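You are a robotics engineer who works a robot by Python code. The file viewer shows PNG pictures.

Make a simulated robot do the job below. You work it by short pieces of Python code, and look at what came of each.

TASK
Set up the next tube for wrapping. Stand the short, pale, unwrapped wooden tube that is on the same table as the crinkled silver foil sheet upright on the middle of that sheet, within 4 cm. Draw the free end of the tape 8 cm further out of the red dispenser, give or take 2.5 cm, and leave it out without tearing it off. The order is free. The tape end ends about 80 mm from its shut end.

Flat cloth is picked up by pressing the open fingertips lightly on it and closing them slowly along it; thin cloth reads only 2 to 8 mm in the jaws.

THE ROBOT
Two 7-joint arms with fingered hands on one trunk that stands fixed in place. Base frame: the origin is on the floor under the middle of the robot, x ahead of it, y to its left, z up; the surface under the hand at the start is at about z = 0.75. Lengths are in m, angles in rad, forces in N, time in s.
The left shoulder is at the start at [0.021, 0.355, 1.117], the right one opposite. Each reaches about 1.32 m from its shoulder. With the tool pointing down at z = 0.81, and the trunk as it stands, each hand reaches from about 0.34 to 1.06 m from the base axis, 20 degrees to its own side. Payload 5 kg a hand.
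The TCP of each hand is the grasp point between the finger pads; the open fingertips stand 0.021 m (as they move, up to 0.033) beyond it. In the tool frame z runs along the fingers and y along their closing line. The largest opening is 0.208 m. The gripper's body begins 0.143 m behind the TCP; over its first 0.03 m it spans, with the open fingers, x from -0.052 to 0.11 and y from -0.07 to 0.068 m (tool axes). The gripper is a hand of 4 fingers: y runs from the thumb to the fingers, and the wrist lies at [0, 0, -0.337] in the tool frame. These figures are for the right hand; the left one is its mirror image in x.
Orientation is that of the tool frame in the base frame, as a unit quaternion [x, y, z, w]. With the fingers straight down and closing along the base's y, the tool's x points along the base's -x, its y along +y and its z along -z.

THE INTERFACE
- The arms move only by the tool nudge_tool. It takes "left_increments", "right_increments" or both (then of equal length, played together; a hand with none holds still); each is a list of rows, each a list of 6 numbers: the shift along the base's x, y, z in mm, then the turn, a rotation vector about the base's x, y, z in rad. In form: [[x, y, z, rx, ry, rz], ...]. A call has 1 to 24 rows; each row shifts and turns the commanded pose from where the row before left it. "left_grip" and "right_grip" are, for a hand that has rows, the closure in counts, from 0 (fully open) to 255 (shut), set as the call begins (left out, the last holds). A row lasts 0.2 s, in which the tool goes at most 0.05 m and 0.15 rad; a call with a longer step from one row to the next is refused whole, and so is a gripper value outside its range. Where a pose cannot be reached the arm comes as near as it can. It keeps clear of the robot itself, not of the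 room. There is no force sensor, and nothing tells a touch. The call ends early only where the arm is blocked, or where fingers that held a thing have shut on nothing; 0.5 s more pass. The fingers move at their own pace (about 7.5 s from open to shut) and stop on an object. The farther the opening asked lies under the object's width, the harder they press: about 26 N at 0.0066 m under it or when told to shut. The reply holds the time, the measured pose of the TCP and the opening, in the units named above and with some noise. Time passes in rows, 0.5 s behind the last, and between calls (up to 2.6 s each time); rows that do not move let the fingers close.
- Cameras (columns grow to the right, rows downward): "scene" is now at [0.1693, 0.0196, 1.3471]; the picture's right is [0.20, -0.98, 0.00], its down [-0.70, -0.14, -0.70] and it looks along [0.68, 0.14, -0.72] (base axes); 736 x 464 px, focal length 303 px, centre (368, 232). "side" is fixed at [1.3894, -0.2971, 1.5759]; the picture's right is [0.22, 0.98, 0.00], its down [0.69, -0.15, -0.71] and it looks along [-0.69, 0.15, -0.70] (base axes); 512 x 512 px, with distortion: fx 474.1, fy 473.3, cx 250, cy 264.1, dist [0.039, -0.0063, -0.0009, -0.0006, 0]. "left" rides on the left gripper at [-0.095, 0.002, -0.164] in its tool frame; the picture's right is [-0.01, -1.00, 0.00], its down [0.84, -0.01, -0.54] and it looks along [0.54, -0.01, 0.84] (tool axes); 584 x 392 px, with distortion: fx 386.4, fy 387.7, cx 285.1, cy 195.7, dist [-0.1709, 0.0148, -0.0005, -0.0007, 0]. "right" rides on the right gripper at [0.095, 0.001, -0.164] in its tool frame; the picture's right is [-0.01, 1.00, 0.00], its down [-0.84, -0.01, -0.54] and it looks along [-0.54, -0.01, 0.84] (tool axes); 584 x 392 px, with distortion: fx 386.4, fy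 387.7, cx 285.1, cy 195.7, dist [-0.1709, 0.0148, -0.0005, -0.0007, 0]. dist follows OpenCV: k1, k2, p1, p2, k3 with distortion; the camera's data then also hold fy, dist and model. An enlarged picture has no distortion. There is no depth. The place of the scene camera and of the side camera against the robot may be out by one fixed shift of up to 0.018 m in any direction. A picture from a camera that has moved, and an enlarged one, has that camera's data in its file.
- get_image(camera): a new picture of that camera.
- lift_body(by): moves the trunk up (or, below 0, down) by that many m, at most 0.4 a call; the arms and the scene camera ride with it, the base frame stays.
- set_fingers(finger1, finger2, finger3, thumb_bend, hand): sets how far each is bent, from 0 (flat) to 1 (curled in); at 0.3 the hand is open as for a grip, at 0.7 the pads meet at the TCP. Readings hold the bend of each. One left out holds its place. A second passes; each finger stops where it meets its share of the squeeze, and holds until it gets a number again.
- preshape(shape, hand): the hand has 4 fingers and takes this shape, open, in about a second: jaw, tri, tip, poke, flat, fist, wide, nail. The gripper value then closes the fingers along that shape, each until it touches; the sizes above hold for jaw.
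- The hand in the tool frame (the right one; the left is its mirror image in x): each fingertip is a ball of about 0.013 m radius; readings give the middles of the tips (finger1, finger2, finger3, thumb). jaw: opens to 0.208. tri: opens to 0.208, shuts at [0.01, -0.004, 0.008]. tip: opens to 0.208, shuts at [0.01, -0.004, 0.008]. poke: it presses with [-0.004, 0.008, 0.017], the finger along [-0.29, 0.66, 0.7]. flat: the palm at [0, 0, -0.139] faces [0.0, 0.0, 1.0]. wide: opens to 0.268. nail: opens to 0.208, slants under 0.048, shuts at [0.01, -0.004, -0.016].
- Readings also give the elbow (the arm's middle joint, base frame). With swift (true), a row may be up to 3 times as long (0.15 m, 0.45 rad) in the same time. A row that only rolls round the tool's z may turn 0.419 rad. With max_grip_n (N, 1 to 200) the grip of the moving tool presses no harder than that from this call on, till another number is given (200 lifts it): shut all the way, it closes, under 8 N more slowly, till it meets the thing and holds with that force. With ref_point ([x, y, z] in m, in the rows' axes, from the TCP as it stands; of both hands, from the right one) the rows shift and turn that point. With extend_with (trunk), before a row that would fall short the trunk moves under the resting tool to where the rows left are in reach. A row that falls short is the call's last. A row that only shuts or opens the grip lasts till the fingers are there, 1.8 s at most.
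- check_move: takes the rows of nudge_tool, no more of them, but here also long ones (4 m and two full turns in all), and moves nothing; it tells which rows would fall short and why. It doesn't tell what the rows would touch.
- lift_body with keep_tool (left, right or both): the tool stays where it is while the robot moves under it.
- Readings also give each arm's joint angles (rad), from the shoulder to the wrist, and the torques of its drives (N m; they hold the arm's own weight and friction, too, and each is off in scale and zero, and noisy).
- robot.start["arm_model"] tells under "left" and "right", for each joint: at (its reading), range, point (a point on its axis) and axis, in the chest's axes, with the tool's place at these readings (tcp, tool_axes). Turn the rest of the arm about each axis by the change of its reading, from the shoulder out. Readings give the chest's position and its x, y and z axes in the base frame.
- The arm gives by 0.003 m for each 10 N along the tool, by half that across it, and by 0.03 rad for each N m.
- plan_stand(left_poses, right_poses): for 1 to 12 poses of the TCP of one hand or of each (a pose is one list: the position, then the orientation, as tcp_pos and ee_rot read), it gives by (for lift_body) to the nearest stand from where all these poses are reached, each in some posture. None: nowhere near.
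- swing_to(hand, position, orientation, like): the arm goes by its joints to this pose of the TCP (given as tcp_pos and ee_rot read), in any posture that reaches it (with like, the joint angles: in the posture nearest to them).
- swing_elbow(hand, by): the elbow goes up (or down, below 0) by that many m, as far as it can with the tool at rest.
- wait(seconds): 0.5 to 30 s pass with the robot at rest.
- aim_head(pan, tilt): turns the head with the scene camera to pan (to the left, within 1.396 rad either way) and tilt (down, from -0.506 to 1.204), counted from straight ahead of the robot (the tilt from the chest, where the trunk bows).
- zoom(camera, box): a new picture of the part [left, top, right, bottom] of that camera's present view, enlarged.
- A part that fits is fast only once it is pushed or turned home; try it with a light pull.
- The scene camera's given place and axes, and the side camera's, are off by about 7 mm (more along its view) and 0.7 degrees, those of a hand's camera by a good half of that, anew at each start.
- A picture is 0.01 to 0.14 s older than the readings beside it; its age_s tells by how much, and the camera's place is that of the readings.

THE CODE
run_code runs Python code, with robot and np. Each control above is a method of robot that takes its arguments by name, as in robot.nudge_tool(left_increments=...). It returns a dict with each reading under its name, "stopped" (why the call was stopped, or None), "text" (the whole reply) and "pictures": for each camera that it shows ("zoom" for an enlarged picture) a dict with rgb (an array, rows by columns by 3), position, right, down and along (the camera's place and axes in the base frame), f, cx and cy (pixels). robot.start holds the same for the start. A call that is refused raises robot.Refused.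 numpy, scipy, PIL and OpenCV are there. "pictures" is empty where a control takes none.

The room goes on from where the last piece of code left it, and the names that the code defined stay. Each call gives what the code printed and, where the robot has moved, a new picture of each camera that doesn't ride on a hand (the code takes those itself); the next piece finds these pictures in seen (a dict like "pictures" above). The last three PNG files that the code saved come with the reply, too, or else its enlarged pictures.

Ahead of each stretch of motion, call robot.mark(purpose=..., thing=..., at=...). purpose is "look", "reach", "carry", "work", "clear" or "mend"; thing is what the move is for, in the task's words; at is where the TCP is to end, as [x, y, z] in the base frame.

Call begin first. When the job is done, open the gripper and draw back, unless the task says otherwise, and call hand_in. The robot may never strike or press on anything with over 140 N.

Request:
begin()

```text
The code runs in /workdir/runs/start0.
t: 0.0
left_tcp_pos: [0.746, 0.2039, 1.1633]
left_ee_rot: [0.065, 0.998, 0.0, 0.0]
left_width: 0.2076
left_shape: jaw
left_bend: [0.3, 0.3, 0.3, 0.3]
left_fingertips: [[-0.0288, 0.1177, 0.0075], [0.0285, 0.1166, 0.0077], [0.0297, -0.117, 0.0084], [-0.0289, -0.1166, 0.0078]]
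left_joint angles: [1.946, 0.414, -1.367, 1.267, -1.33, 1.998, -0.757]
left_joint torques: [58.71, -1.6, 24.14, -0.66, -0.35, -0.1, -0.14]
left_elbow: [0.4651, 0.523, 1.2983]
right_tcp_pos: [0.7813, -0.4791, 1.0967]
right_ee_rot: [0.066, 0.998, 0.0, 0.0]
right_width: 0.2079
right_shape: jaw
right_bend: [0.3, 0.3, 0.3, 0.3]
right_fingertips: [[0.0291, 0.1165, 0.0085], [-0.0285, 0.1162, 0.0088], [-0.0294, -0.1158, 0.0091], [0.0294, -0.1173, 0.0071]]
right_joint angles: [1.845, 0.747, -1.353, 1.271, -1.491, 2.011, 2.265]
right_joint torques: [60.31, -8.64, 24.98, -0.21, -0.31, -0.35, -0.08]
right_elbow: [0.4057, -0.6771, 1.2314]
trunk travel left (down, up): [-0.495, 0.126]
chest position: [0.0018, -0.0006, 1.1167]
chest axes: [[1.0, 0.0, -0.0053], [0.0, 1.0, 0.0], [0.0053, 0.0, 1.0]]
head pan, tilt: [0.199, 0.799]
at 0 s; pictures: scene, side
```

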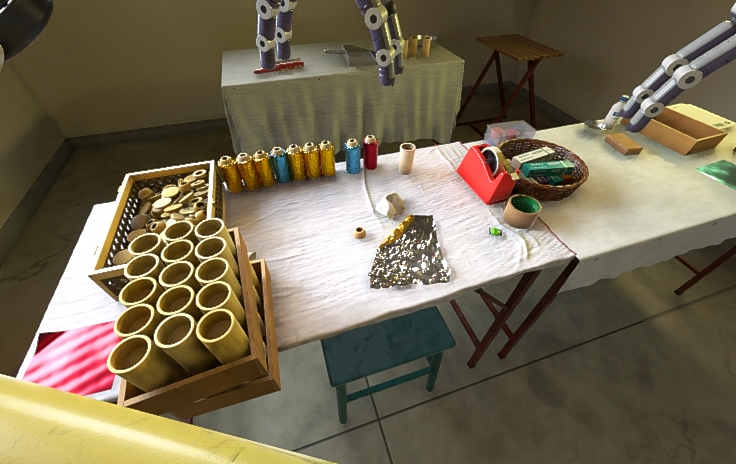

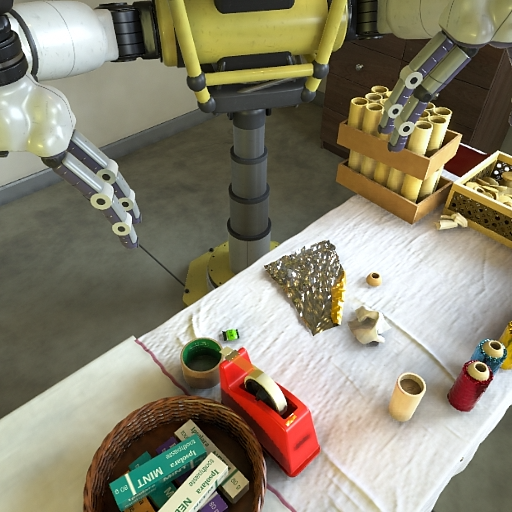

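```python
import json
from PIL import Image
print(robot.start.keys())
for k,v in robot.start['pictures'].items():
    print(k,{a:b for a,b in v.items() if a!='rgb'})
print(robot.start['arm_model'])
Z={}
Z['sd']=robot.zoom(camera='side',box=[190,320,340,490])['pictures']['zoom']
Z['cd']=robot.zoom(camera='scene',box=[440,125,560,245])['pictures']['zoom']
Z['ct']=robot.zoom(camera='scene',box=[340,120,500,300])['pictures']['zoom']
for k,v in Z.items():
    print(k,v['rgb'].shape,{a:b for a,b in v.items() if a!='rgb'})
```

```text
dict_keys(['stopped', 'text', 't', 'left_tcp_pos', 'left_ee_rot', 'left_width', 'left_shape', 'left_bend', 'left_fingertips', 'left_joint angles', 'left_joint torques', 'left_elbow', 'right_tcp_pos', 'right_ee_rot', 'right_width', 'right_shape', 'right_bend', 'right_fingertips', 'right_joint angles', 'right_joint torques', 'right_elbow', 'trunk travel left (down, up)', 'chest position', 'chest axes', 'head pan, tilt', 'pictures', 'arm_model'])
scene {'position': array([0.1693, 0.0196, 1.3471]), 'right': array([ 0.1976, -0.9803,  0.    ]), 'down': array([-0.703 , -0.1417, -0.6969]), 'along': array([ 0.6832,  0.1377, -0.7172]), 'f': 303.2, 'cx': 368.0, 'cy': 232.0, 'age_s': 0.024}
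right {'position': array([ 0.6869, -0.4654,  1.2603]), 'right': array([0.1439, 0.9896, 0.0011]), 'down': array([ 0.8339, -0.1219,  0.5383]), 'along': array([ 0.5328, -0.0766, -0.8428]), 'f': 386.4, 'cx': 285.1, 'cy': 195.7, 'fy': 387.7, 'dist': array([-0.1709,  0.0148, -0.0005, -0.0007,  0.    ]), 'model': 'radial', 'age_s': 0.035}
left {'position': array([0.8404, 0.1939, 1.3284]), 'right': array([-1.151e-01, -9.934e-01, -4.000e-04]), 'down': array([-0.8363,  0.0967,  0.5398]), 'along': array([-0.5362,  0.0625, -0.8418]), 'f': 386.4, 'cx': 285.1, 'cy': 195.7, 'fy': 387.7, 'dist': array([-0.1709,  0.0148, -0.0005, -0.0007,  0.    ]), 'model': 'radial', 'age_s': 0.03}
side {'position': array([ 1.3894, -0.2971,  1.5759]), 'right': array([0.2174, 0.9761, 0.    ]), 'down': array([ 0.6875, -0.1531, -0.7099]), 'along': array([-0.6929,  0.1543, -0.7043]), 'f': 474.1, 'cx': 250.0, 'cy': 264.1, 'fy': 473.3, 'dist': array([ 0.039 , -0.0063, -0.0009, -0.0006,  0.    ]), 'model': 'radial', 'age_s': 0.029}
{'left': {'at': [1.94639, 0.41277, -1.36659, 1.26624, -1.32994, 1.99875, -0.758], 'range': [[-1.15192, 2.96706], [-0.40143, 2.56563], [-2.56563, 2.56563], [0.03491, 2.51327], [-2.86234, 2.86234], [-2.00713, 2.00713], [-3.00197, 3.00197]], 'point': [[0.02, 0.2686, 0.0], [0.02, 0.3553, 0.0], [0.1503, 0.4166, 0.0514], [0.4651, 0.5264, 0.1836], [0.5724, 0.4399, 0.2547], [0.7429, 0.2047, 0.3885], [0.7432, 0.2047, 0.3335]], 'axis': [[0.0, -1.0, 0.0], [-0.3667, 0.0, 0.9303], [-0.8522, -0.4012, -0.3359], [0.4348, -0.1857, -0.8812], [-0.5332, 0.7354, -0.4181], [0.8085, 0.5885, 0.0041], [-0.0053, 0.0003, 1.0]], 'slides': [False, False, False, False, False, False, False], 'tcp': [0.7447, 0.2046, 0.0513], 'tool_axes': [[-0.9917, 0.1284, -0.0053], [0.1284, 0.9917, 0.0004], [0.0053, -0.0003, -1.0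]]}, 'right': {'at': [1.84534, 0.74718, -1.35298, 1.27112, -1.48964, 2.00992, 2.26526], 'range': [[-1.15192, 2.96706], [-0.40143, 2.56563], [-2.56563, 2.56563], [0.03491, 2.51327], [-2.86234, 2.86234], [-2.00713, 2.00713], [-3.00197, 3.00197]], 'point': [[0.02, -0.2686, 0.0], [0.02, -0.3553, 0.0], [0.128, -0.4592, 0.0304], [0.4014, -0.675, 0.1157], [0.535, -0.6342, 0.1832], [0.7789, -0.4795, 0.3205], [0.7792, -0.4795, 0.2655]], 'axis': [[0.0, -1.0, 0.0], [0.2711, 0.0, -0.9626], [0.7061, -0.6796, 0.1988], [-0.4061, -0.1586, 0.9], [0.7627, 0.4837, 0.4293], [-0.5346, 0.8451, -0.0023], [0.0051, 0.0005, -1.0]], 'slides': [False, False, False, False, False, False, False], 'tcp': [0.7806, -0.4793, -0.0166], 'tool_axes': [[-0.9915, 0.1301, -0.005], [0.1301, 0.9915, 0.0011], [0.0051, 0.0005, -1.0]]}}
sd (512, 512, 3) {'position': array([ 1.3894, -0.2971,  1.5759]), 'right': array([0.2174, 0.9761, 0.    ]), 'down': array([ 0.6875, -0.1531, -0.7099]), 'along': array([-0.6929,  0.1543, -0.7043]), 'f': 1438.1, 'cx': 210.4, 'cy': -169.7, 'age_s': 0.029}
cd (464, 736, 3) {'position': array([0.1693, 0.0196, 1.3471]), 'right': array([ 0.1976, -0.9803,  0.    ]), 'down': array([-0.703 , -0.1417, -0.6969]), 'along': array([ 0.6832,  0.1377, -0.7172]), 'f': 1172.3, 'cx': -142.4, 'cy': 413.7, 'age_s': 0.024}
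ct (464, 736, 3) {'position': array([0.1693, 0.0196, 1.3471]), 'right': array([ 0.1976, -0.9803,  0.    ]), 'down': array([-0.703 , -0.1417, -0.6969]), 'along': array([ 0.6832,  0.1377, -0.7172]), 'f': 781.5, 'cx': 234.0, 'cy': 288.7, 'age_s': 0.024}
at 0 s; pictures: 002_zoom.png, 003_zoom.png, 004_zoom.png
```

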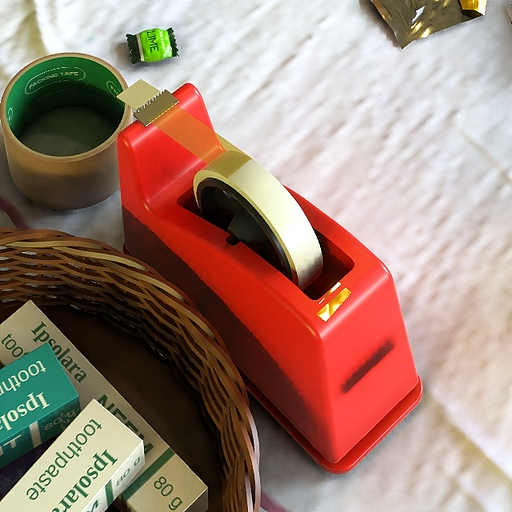

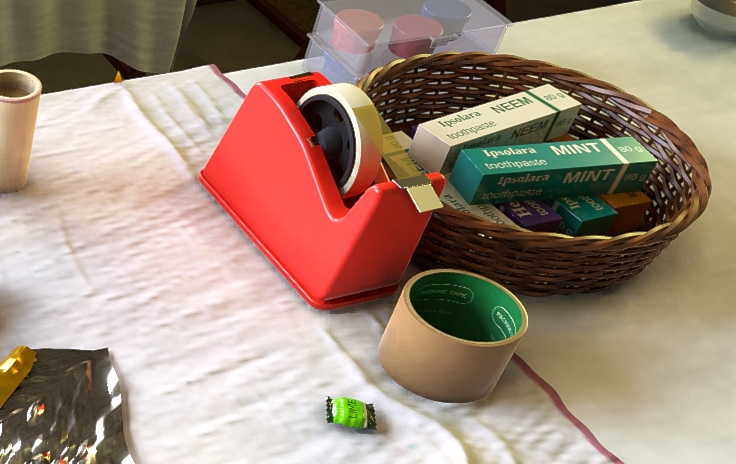

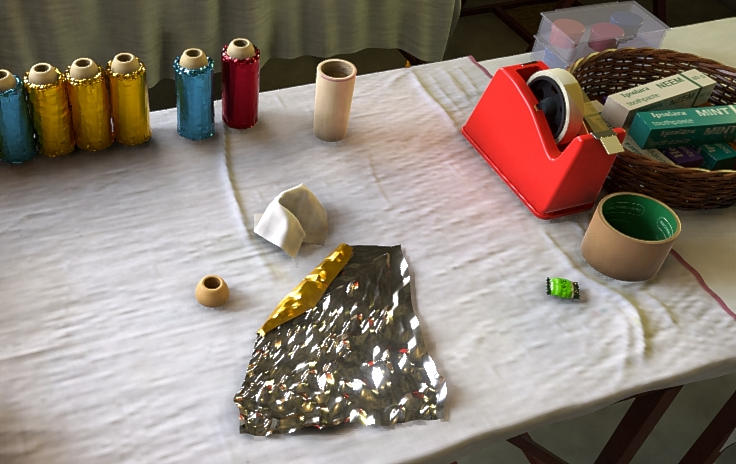

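```python
Z['se']=robot.zoom(camera='side',box=[200,325,285,410])['pictures']['zoom']
Z['ce']=robot.zoom(camera='scene',box=[450,135,572,212])['pictures']['zoom']
R0=robot.get_image(camera='right')['pictures']['right']
L0=robot.get_image(camera='left')['pictures']['left']
def save(p,name,s=1,crop=None):
    im=Image.fromarray(np.asarray(p['rgb'] if isinstance(p,dict) else p).astype(np.uint8))
    if crop: im=im.crop(crop)
    if s!=1: im=im.resize((int(im.width*s),int(im.height*s)),Image.LANCZOS)
    im.save(name)
save(Z['se'],'a.png',2); save(Z['ce'],'b.png',2)
save(np.concatenate([R0['rgb'],L0['rgb']],0),'c.png',1.5)
```

```text
at 0 s; pictures: a.png, b.png, c.png
```

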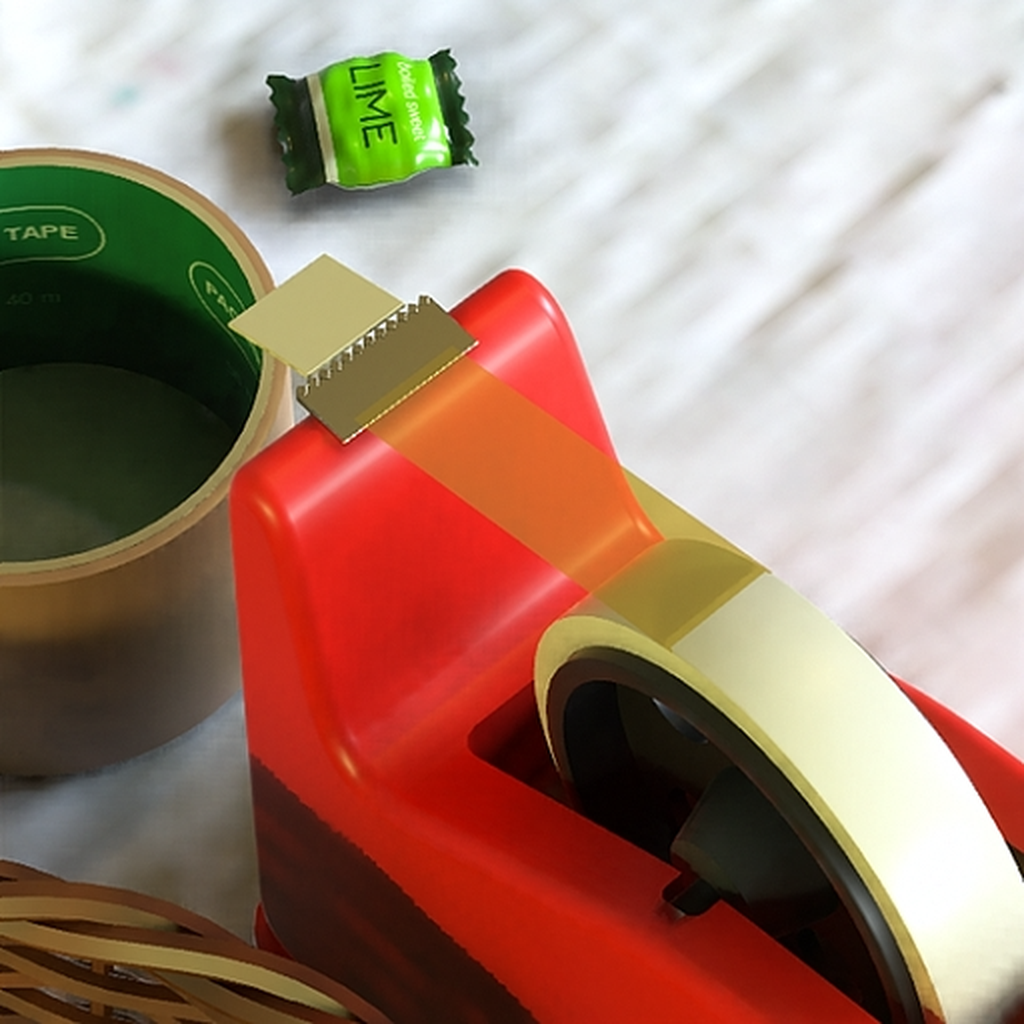

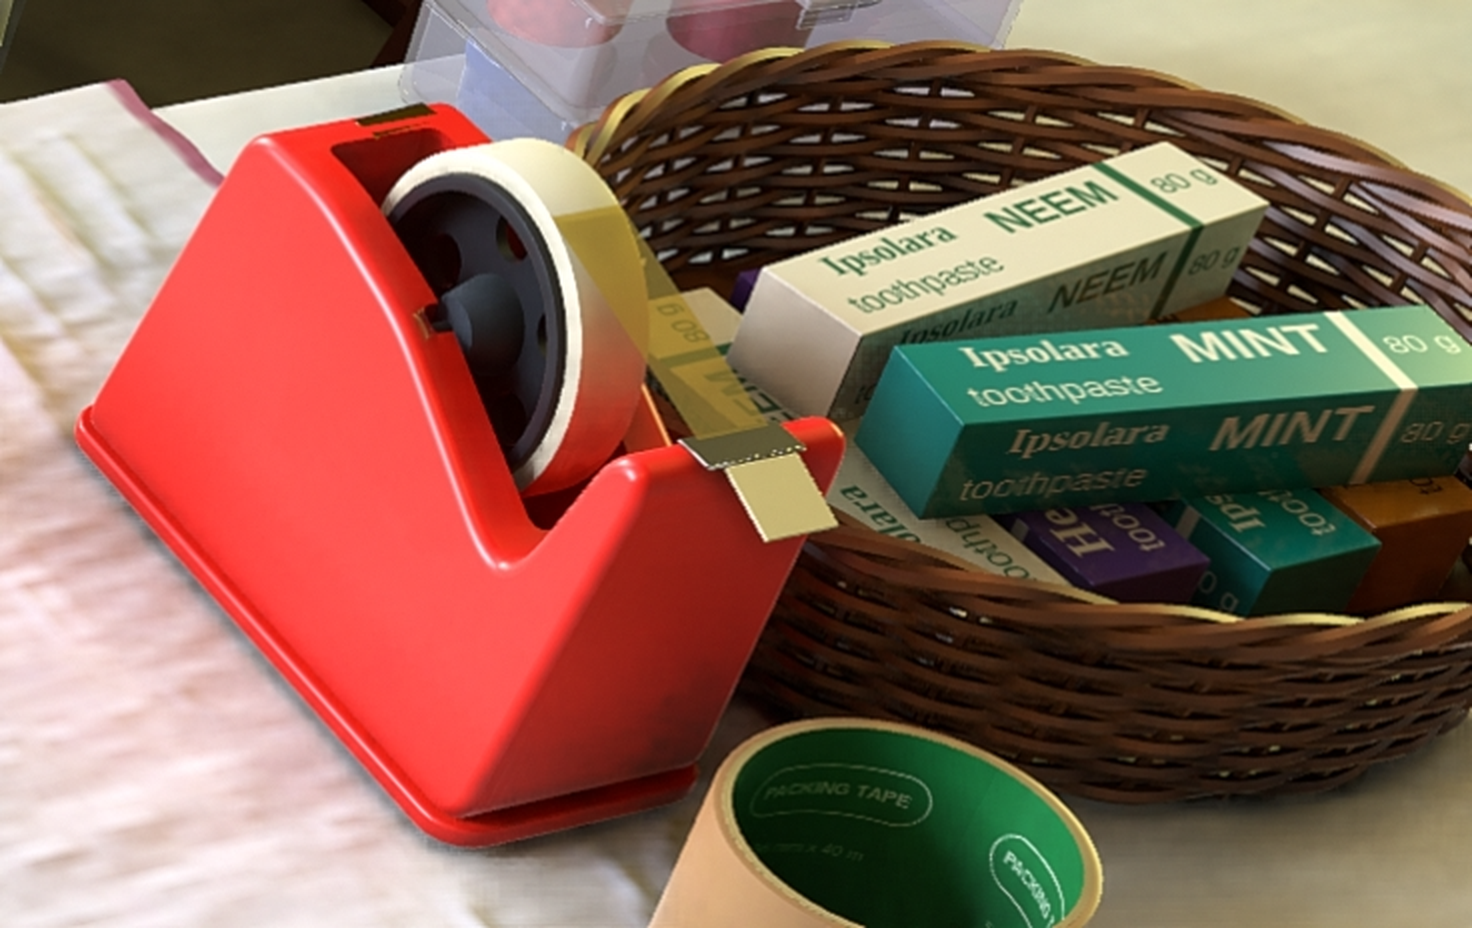

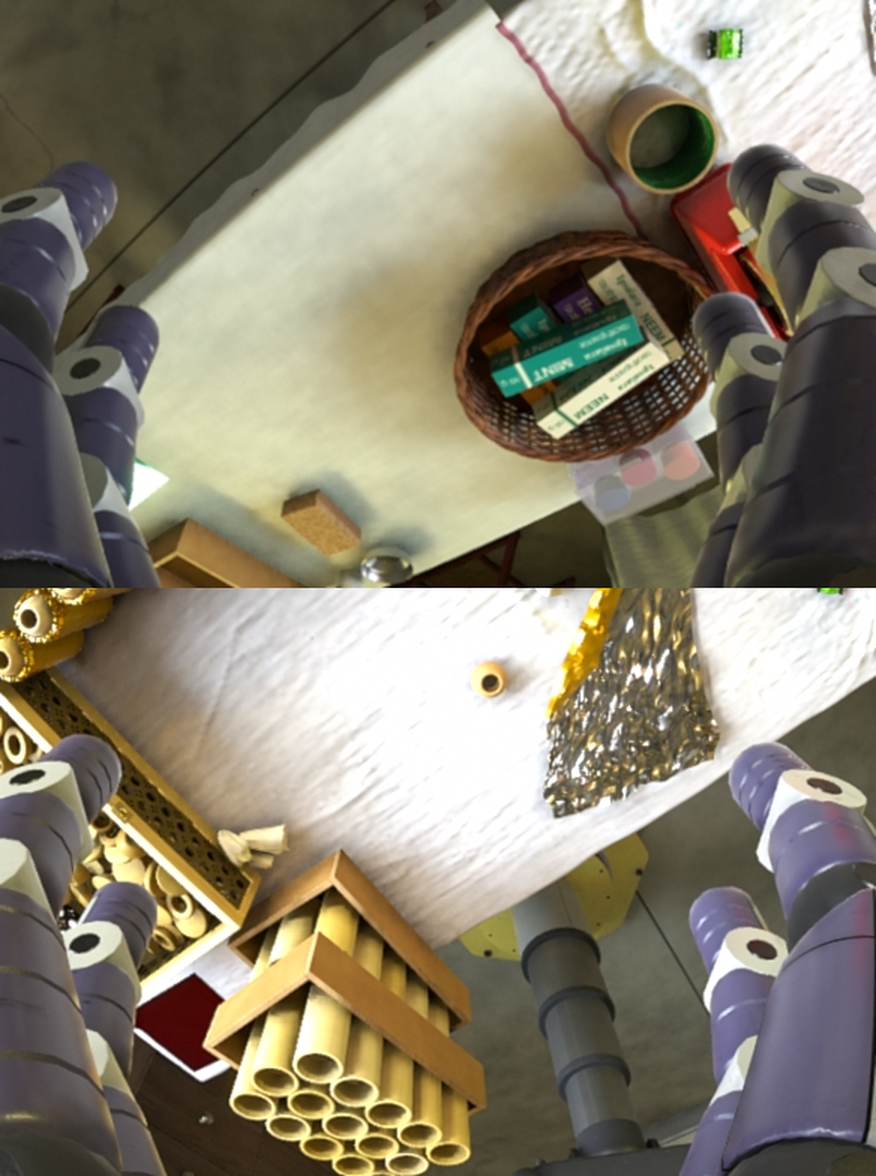

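```python
import cv2
from scipy.spatial.transform import Rotation as Rot
np.set_printoptions(precision=4,suppress=True,linewidth=150)
def ray(p,u,v,s=1):
    u=(u+0.5)/s-0.5 if s!=1 else u; v=(v+0.5)/s-0.5 if s!=1 else v
    fy=p.get('fy',p['f'])
    if 'dist' in p and p['dist'] is not None:
        K=np.array([[p['f'],0,p['cx']],[0,fy,p['cy']],[0,0,1]])
        x,y=cv2.undistortPointsIter(np.array([[[u,v]]],float),K,np.array(p['dist']),None,None,(3,50,1e-9))[0,0]
    else: x=(u-p['cx'])/p['f']; y=(v-p['cy'])/fy
    d=x*np.array(p['right'])+y*np.array(p['down'])+np.array(p['along'])
    return np.array(p['position']),d/np.linalg.norm(d)
def tri(*rays):
    A=np.zeros((3,3));b=np.zeros(3)
    for o,d in rays:
        M=np.eye(3)-np.outer(d,d);A+=M;b+=M@o
    X=np.linalg.solve(A,b)
    return X,[float(np.linalg.norm(np.cross(X-o,d))) for o,d in rays]
def onz(r,z):
    o,d=r; return o+d*(z-o[2])/d[2]
def proj(p,X):
    X=np.atleast_2d(X)-np.array(p['position'])
    c=np.stack([X@p['right'],X@p['down'],X@p['along']],1)
    K=np.array([[p['f'],0,p['cx']],[0,p.get('fy',p['f']),p['cy']],[0,0,1]])
    uv,_=cv2.projectPoints(c,np.zeros(3),np.zeros(3),K,np.array(p.get('dist',np.zeros(5)),float))
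    return uv[:,0]
pairs={'tab_tip_+y':((325,254),(765,541)),'tab_tip_-y':((229,325),(837,525)),'tab_root+y':((404,304),(724,470)),'tab_root-y':((306,377),(795,453)),
'cut_back+y':((479,343),(679,441)),'cut_back-y':((345,443),(778,422)),'roll+y':((768,571),(553,216)),'roll-y':((668,647),(622,207))}
P={}
for k,(a,b) in pairs.items():
    X,e=tri(ray(Z['se'],*a,2),ray(Z['ce'],*b,2)); P[k]=X; print(k,X,e)
Z['st']=robot.zoom(camera='side',box=[365,355,450,440])['pictures']['zoom']
Z['ctu']=robot.zoom(camera='scene',box=[345,120,467,197])['pictures']['zoom']
Z['sf']=robot.zoom(camera='side',box=[255,220,395,360])['pictures']['zoom']
Z['cf']=robot.zoom(camera='scene',box=[330,200,490,300])['pictures']['zoom']
save(np.concatenate([Z['st']['rgb'],Z['sf']['rgb']],1),'a.png',2); save(Z['ctu'],'b.png',2); save(Z['cf'],'c.png',2)
```

```text
tab_tip_+y [ 0.8895 -0.2277  0.8685] [0.0005711206994365466, 0.0005711206994364626]
tab_tip_-y [ 0.8989 -0.244   0.8684] [0.0005012790255217121, 0.0005012790255215699]
tab_root+y [ 0.9053 -0.2188  0.875 ] [0.0004608534173636572, 0.0004608534173635672]
tab_root-y [ 0.9149 -0.2351  0.8752] [0.0005751238273557159, 0.0005751238273556309]
cut_back+y [ 0.9145 -0.2098  0.8753] [9.916449964937781e-05, 9.9164499649449e-05]
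cut_back-y [ 0.927  -0.2323  0.8751] [0.0001268390615022268, 0.00012683906150229778]
roll+y [ 0.9726 -0.1815  0.8945] [0.0005389198835926304, 0.0005389198835926513]
roll-y [ 0.9809 -0.1977  0.8939] [0.0006882706787559947, 0.0006882706787559452]
at 0 s; pictures: b.png, c.png
```

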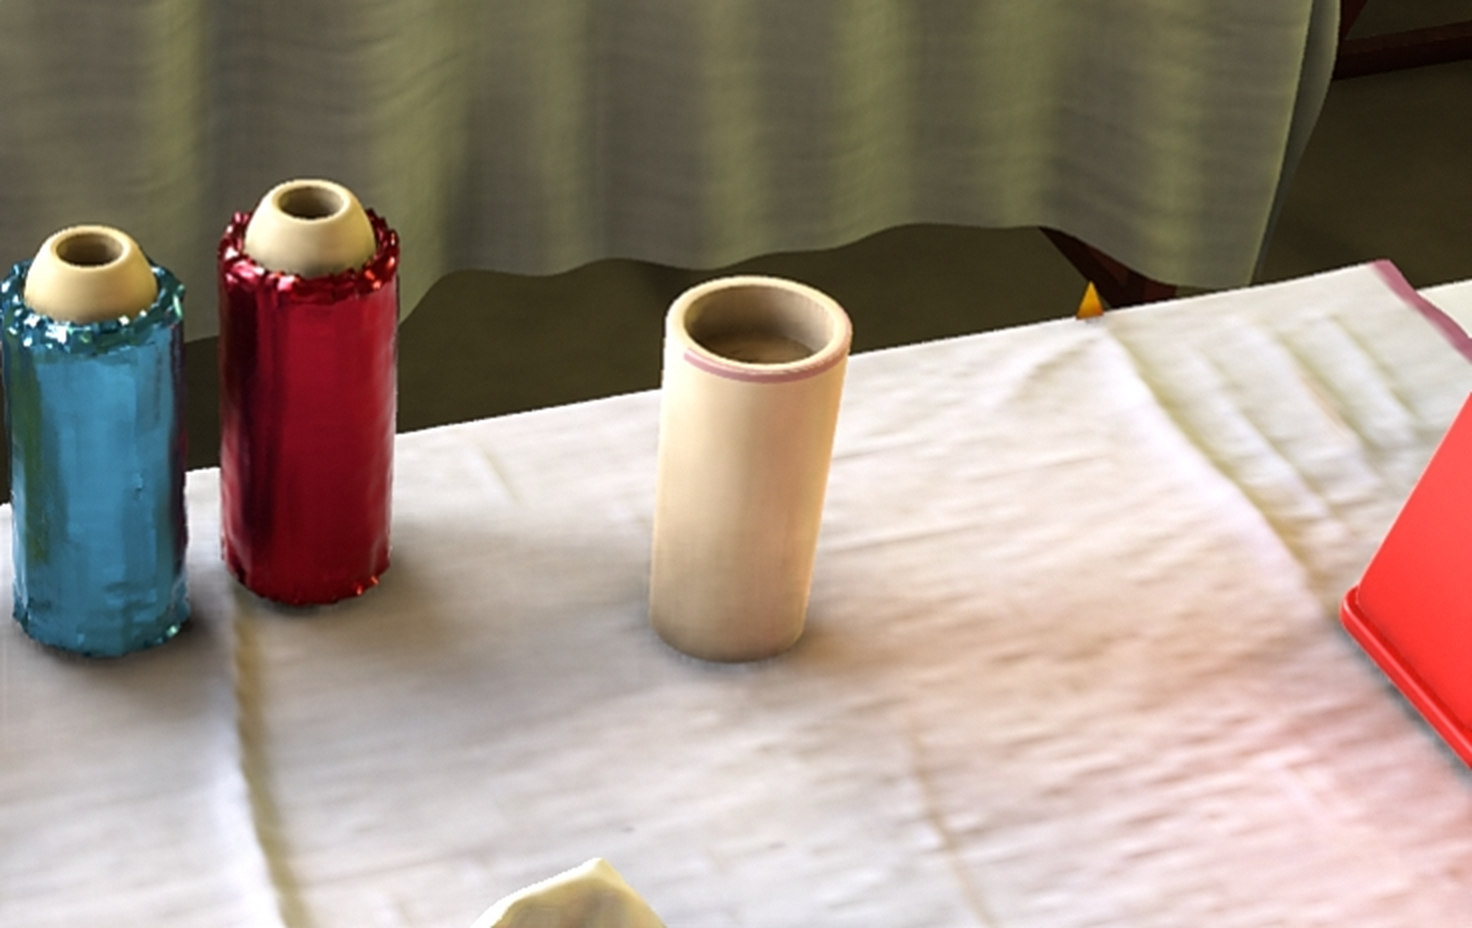

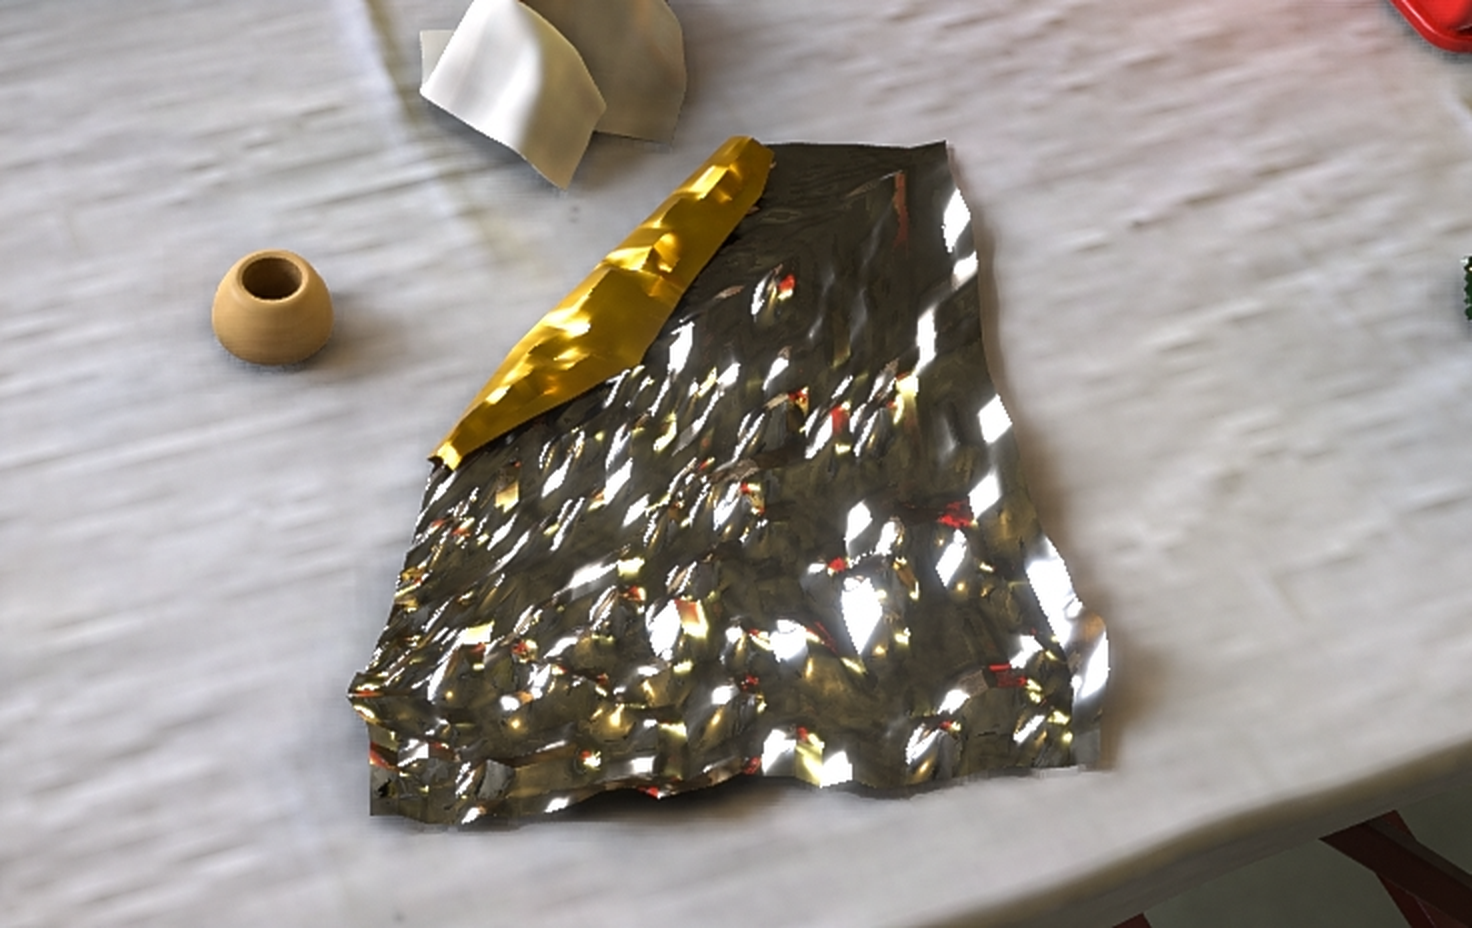

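```python
save(Z['st'],'a.png',2); save(Z['sf'],'b.png',2)
```

```text
at 0 s; pictures: a.png, b.png
```

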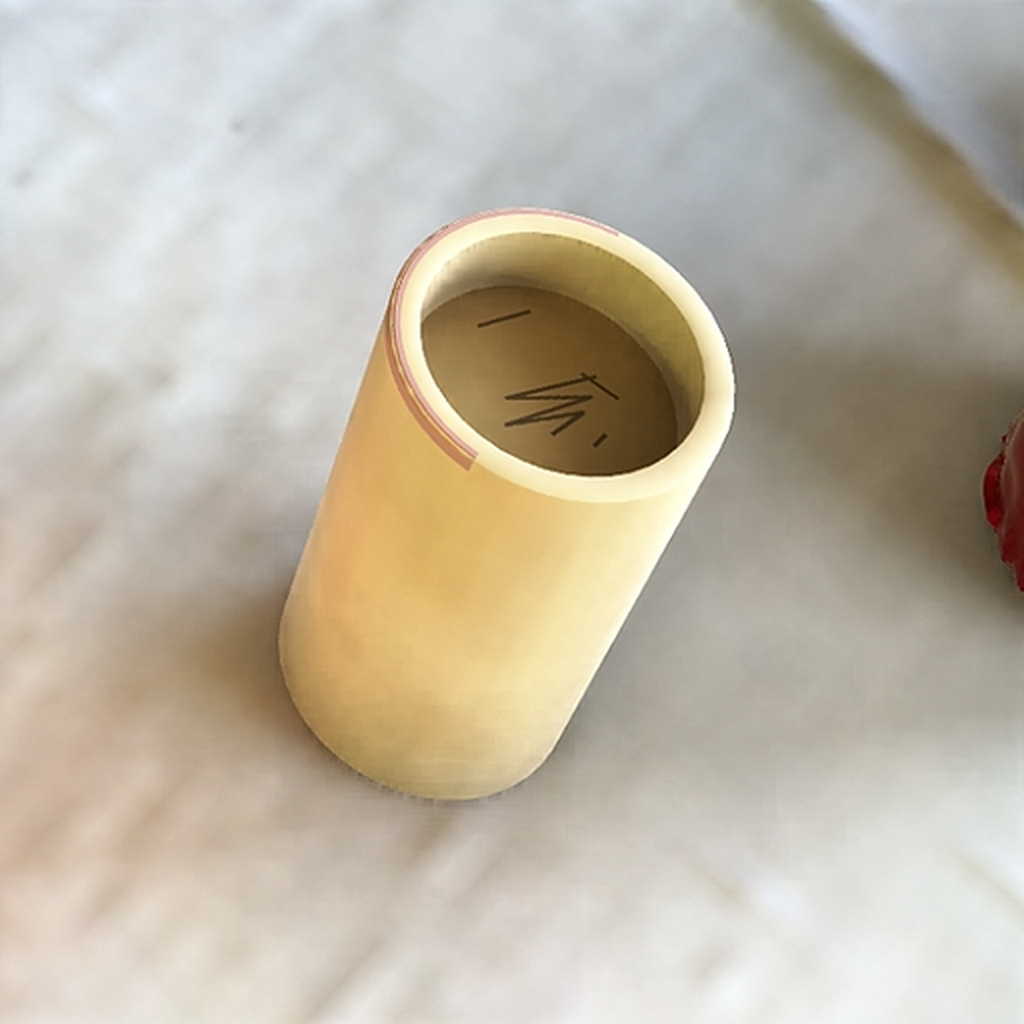

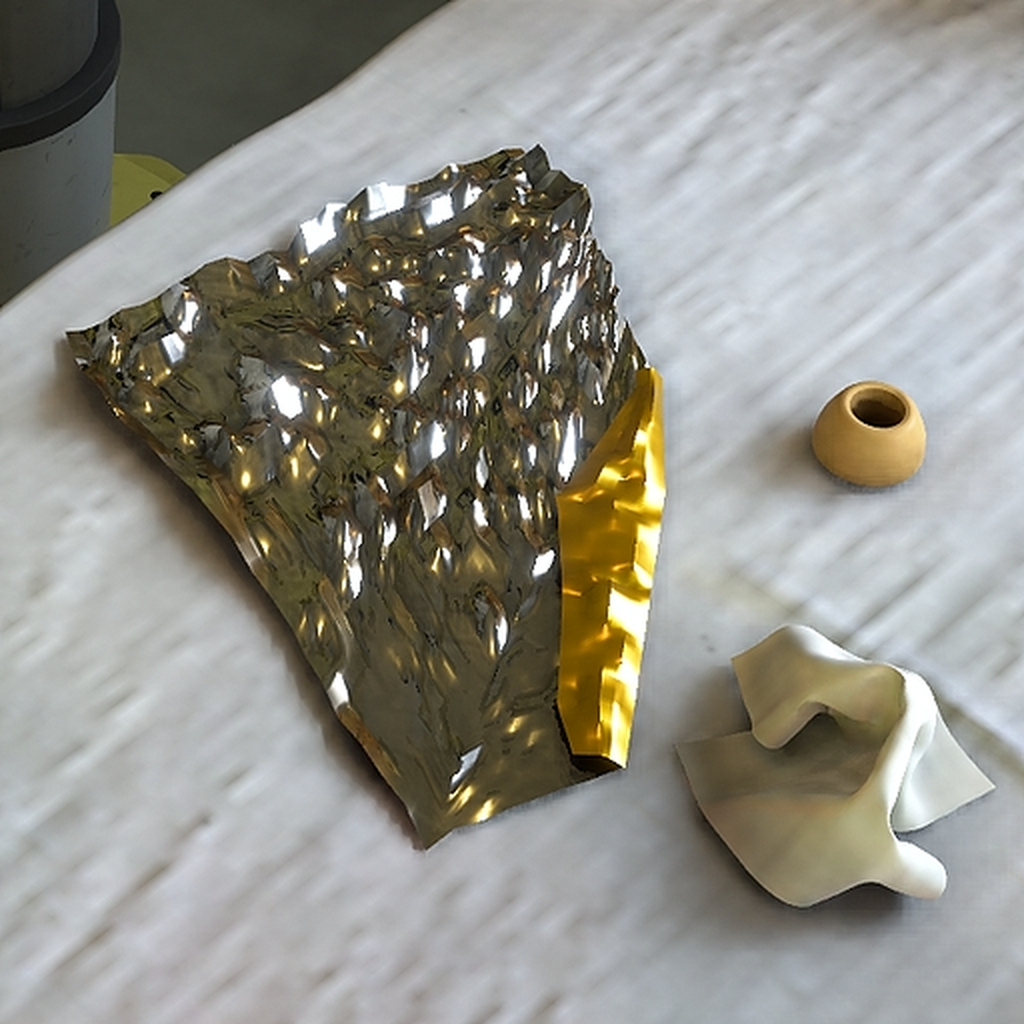

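```python
X,e=tri(ray(Z['st'],563,354,2),ray(Z['ctu'],758,323,2)); print('tube top',X,e); P['tube_top']=X
X,e=tri(ray(Z['st'],430,662,2),ray(Z['ctu'],728,610,2)); print('tube bottom',X,e); P['tube_bot']=X
print('dia',np.linalg.norm(onz(ray(Z['ctu'],666,323,2),P['tube_top'][2])-onz(ray(Z['ctu'],852,323,2),P['tube_top'][2])))
fo={'far-y':((428,849),(946,141)),'near-y':((66,333),(1100,766)),'near+y':((540,145),(371,815)),'fold_near':((648,366),(430,459)),'fold_far':((625,768),(735,138)),'paper':((675,745),(672,143)),'bead':((879,404),(272,275)),'paper2':((995,787),(420,31))}
for k,(a,b) in fo.items():
    X,e=tri(ray(Z['sf'],*a,2),ray(Z['cf'],*b,2)); P[k]=X; print(k,X,e)
X,e=tri(ray(Z['sd'],66,107),ray(Z['cd'],466,307)); print('pack roll top',X,e);P['pack']=X
print([onz(ray(Z['cd'],*uv),X[2]) for uv in [(404,293),(528,322),(450,269),(484,346)]])
X,e=tri(ray(Z['se'],373,118,2),ray(Z['cd'],351,413)); print('candy',X,e);P['candy']=X
for uv in [(323,309),(397,292),(200,177)]: print(onz(ray(Z['cd'],*uv),0.755))
for uv in [(340,473),(421,400)]: print(onz(ray(Z['sd'],*uv),0.755))
Z['srf']=robot.zoom(camera='side',box=[70,160,170,260])['pictures']['zoom']
Z['crf']=robot.zoom(camera='scene',box=[580,70,702,147])['pictures']['zoom']
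Z['rz']=robot.zoom(camera='right',box=[380,10,584,200])['pictures']['zoom']
save(Z['srf'],'a.png',2); save(Z['crf'],'b.png',2); save(Z['rz'],'c.png',2)
```

```text
tube top [1.0259 0.0664 0.855 ] [0.000681372030973341, 0.0006813720309735224]
tube bottom [1.0262 0.0667 0.7668] [0.0009659518870563241, 0.0009659518870563102]
dia 0.04805696312488416
far-y [ 0.8291 -0.0354  0.7627] [3.057903512420095e-05, 3.0579035124194365e-05]
near-y [ 0.6021 -0.0863  0.7632] [0.0012333534388417457, 0.0012333534388417342]
near+y [0.5507 0.0932 0.7665] [0.00220269498419886, 0.002202694984198903]
fold_near [0.6634 0.095  0.7691] [0.0020651193834025547, 0.002065119383402514]
fold_far [0.8152 0.0291 0.765 ] [0.0004045487980178384, 0.00040454879801782876]
paper [0.8098 0.0474 0.7642] [0.00011052869497050073, 0.00011052869497047202]
bead [0.7096 0.1509 0.7849] [0.00023218224449195586, 0.0002321822444919925]
paper2 [0.8455 0.1329 0.7651] [0.00014458585431113835, 0.00014458585431133622]
pack roll top [ 0.8619 -0.2726  0.8142] [0.00023308461550876195, 0.0002330846155087699]
[array([ 0.8692, -0.2319,  0.8142]), array([ 0.8538, -0.3116,  0.8142]), array([ 0.9037, -0.2676,  0.8142]), array([ 0.8222, -0.2779,  0.8142])]
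candy [ 0.7907 -0.204   0.7661] [0.0008622652410999078, 0.0008622652410998526]
[ 0.9146 -0.1963  0.755 ]
[ 0.9471 -0.2546  0.755 ]
[ 1.0761 -0.1037  0.755 ]
[ 1.0952 -0.1574  0.755 ]
[ 1.0656 -0.1     0.755 ]
at 0 s; pictures: a.png, b.png, c.png
```

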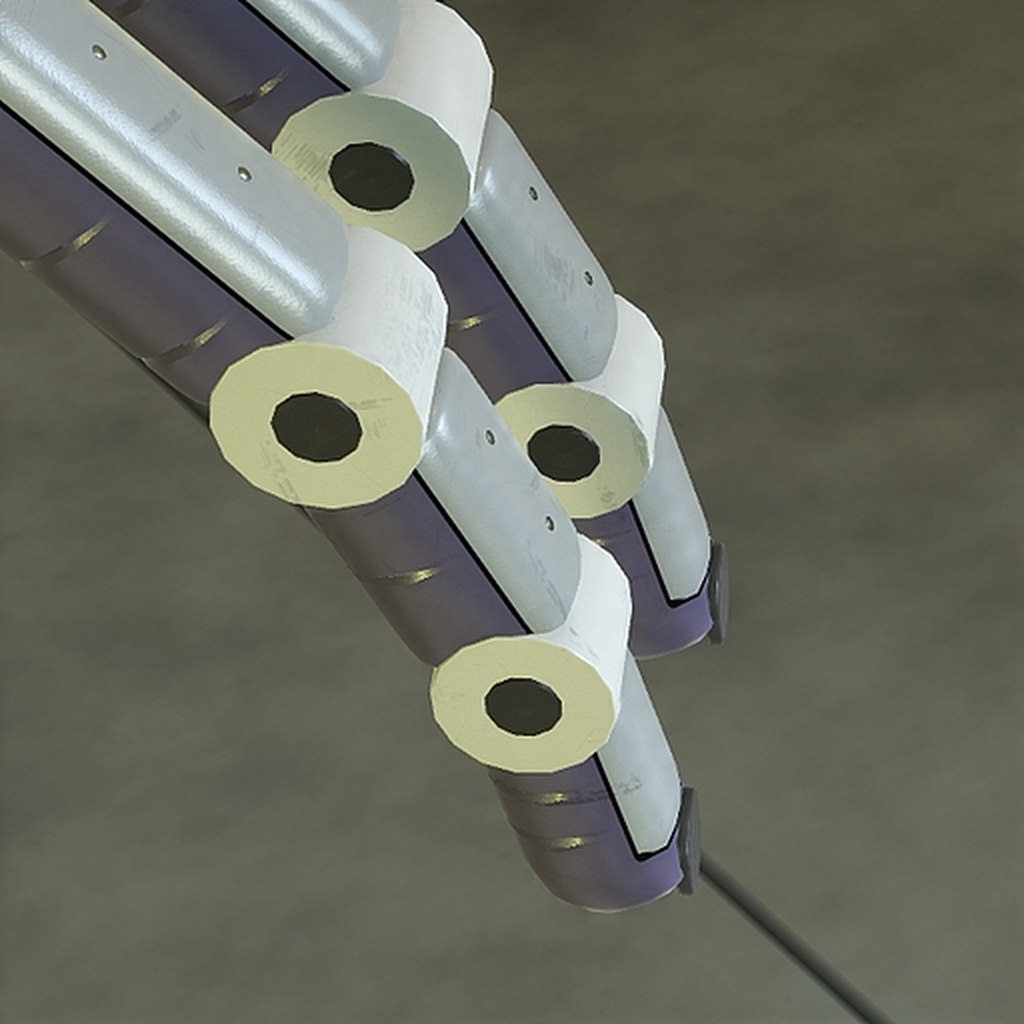

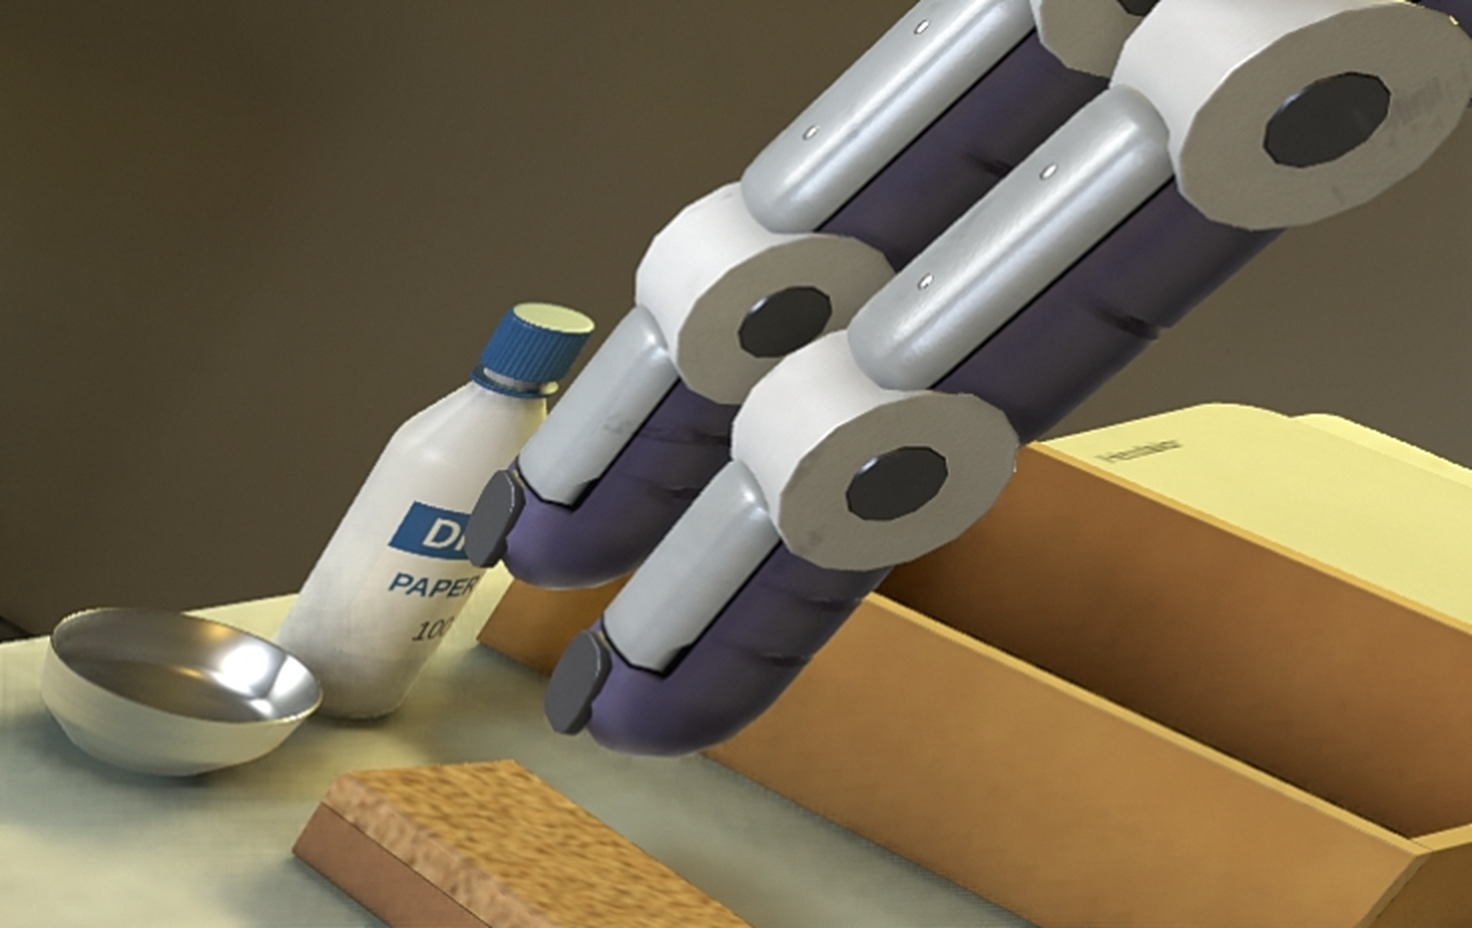

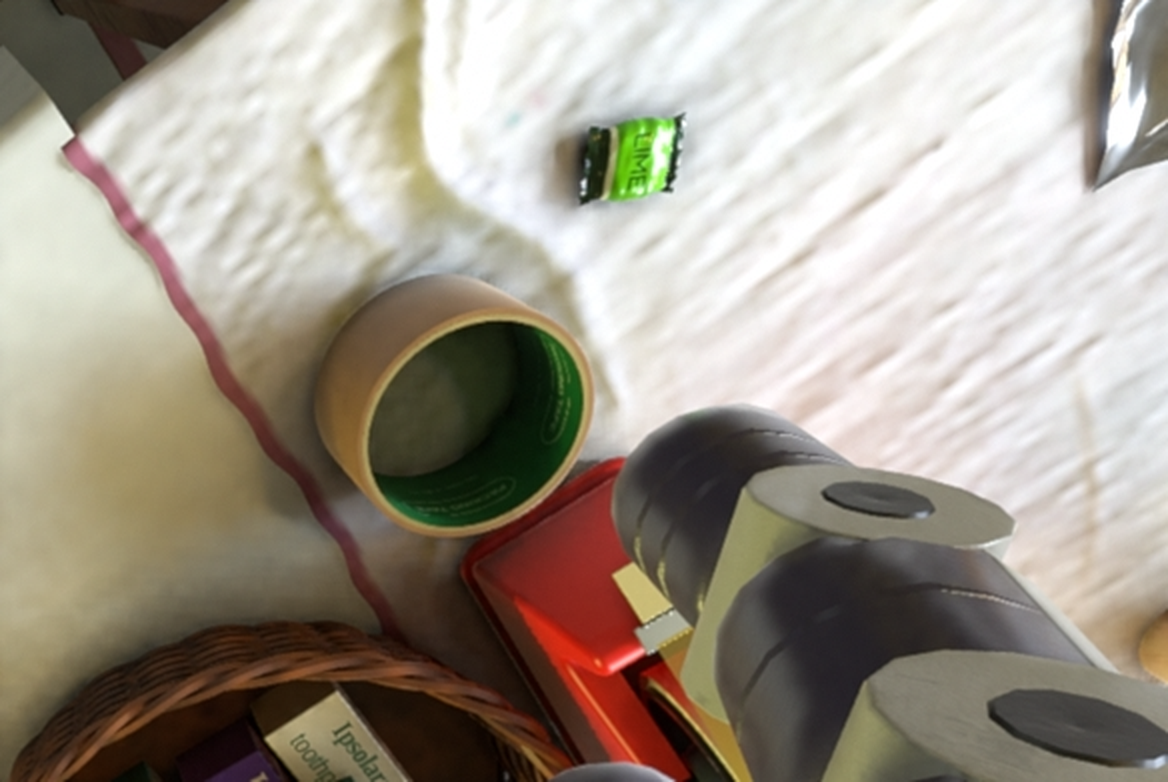

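```python
S=robot.start
def tips(S,h):
    R=Rot.from_quat(S[h+'_ee_rot']); return np.array(S[h+'_tcp_pos'])+R.apply(np.array(S[h+'_fingertips']))
def sph(p,c,r):
    d=c-np.array(p['position']);L=np.linalg.norm(d);d=d/L
    a=np.cross(d,[0.1,0.2,1]);a/=np.linalg.norm(a);b=np.cross(d,a)
    t=np.linspace(0,2*np.pi,60)
    rr=r*np.sqrt(1-(r/L)**2); cc=c-d*r*r/L
    return proj(p,cc+rr*(np.outer(np.cos(t),a)+np.outer(np.sin(t),b)))
def over(p,name,balls=(),pts=(),s=2,r=0.013,lines=()):
    im=cv2.resize(np.asarray(p['rgb']).astype(np.uint8),None,fx=s,fy=s,interpolation=cv2.INTER_CUBIC)
    for c in balls:
        cv2.polylines(im,[np.round(((sph(p,c,r)+.5)*s-.5)*16).astype(np.int32)],True,(0,255,0),1,cv2.LINE_AA,4)
    for c in list(pts)+list(balls):
        uv=(proj(p,c)[0]+.5)*s-.5; cv2.drawMarker(im,tuple(int(round(x)) for x in uv),(0,255,255),cv2.MARKER_CROSS,9,1)
    for l in lines:
        cv2.polylines(im,[np.round(((proj(p,l)+.5)*s-.5)*16).astype(np.int32)],True,(0,255,255),1,cv2.LINE_AA,4)
    if name: Image.fromarray(im).save(name)
    return im
Z['slf']=robot.zoom(camera='side',box=[355,70,445,160])['pictures']['zoom']
Z['clf']=robot.zoom(camera='scene',box=[245,0,415,107])['pictures']['zoom']
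Z['lz']=robot.zoom(camera='left',box=[300,0,584,190])['pictures']['zoom']
a=over(Z['srf'],None,tips(S,'right')[:2]); b=over(Z['slf'],None,tips(S,'left')[2:])
Image.fromarray(np.concatenate([a[400:1000,300:900],b[424:1024,100:800]],1)).save('a.png')
over(Z['crf'],'b.png',tips(S,'right')[:2]); over(Z['clf'],'c.png',tips(S,'left'))
for k,h,i in [('srf','right',[0,1]),('slf','left',[2,3]),('crf','right',[0,1]),('clf','left',[0,1,2,3])]:
    print(k,(proj(Z[k],tips(S,h)[i])+.5)*2-.5)
```

```text
srf [[589.8055 610.7009]
 [551.5381 858.1185]]
slf [[306.4599 684.5446]
 [424.2587 883.1736]]
crf [[748.6703 696.038 ]
 [651.4506 534.4114]]
clf [[ 329.5539  504.9804]
 [ 198.826   586.7047]
 [1242.2052  724.1121]
 [1318.5062  621.3053]]
at 0 s; pictures: a.png, b.png, c.png
```

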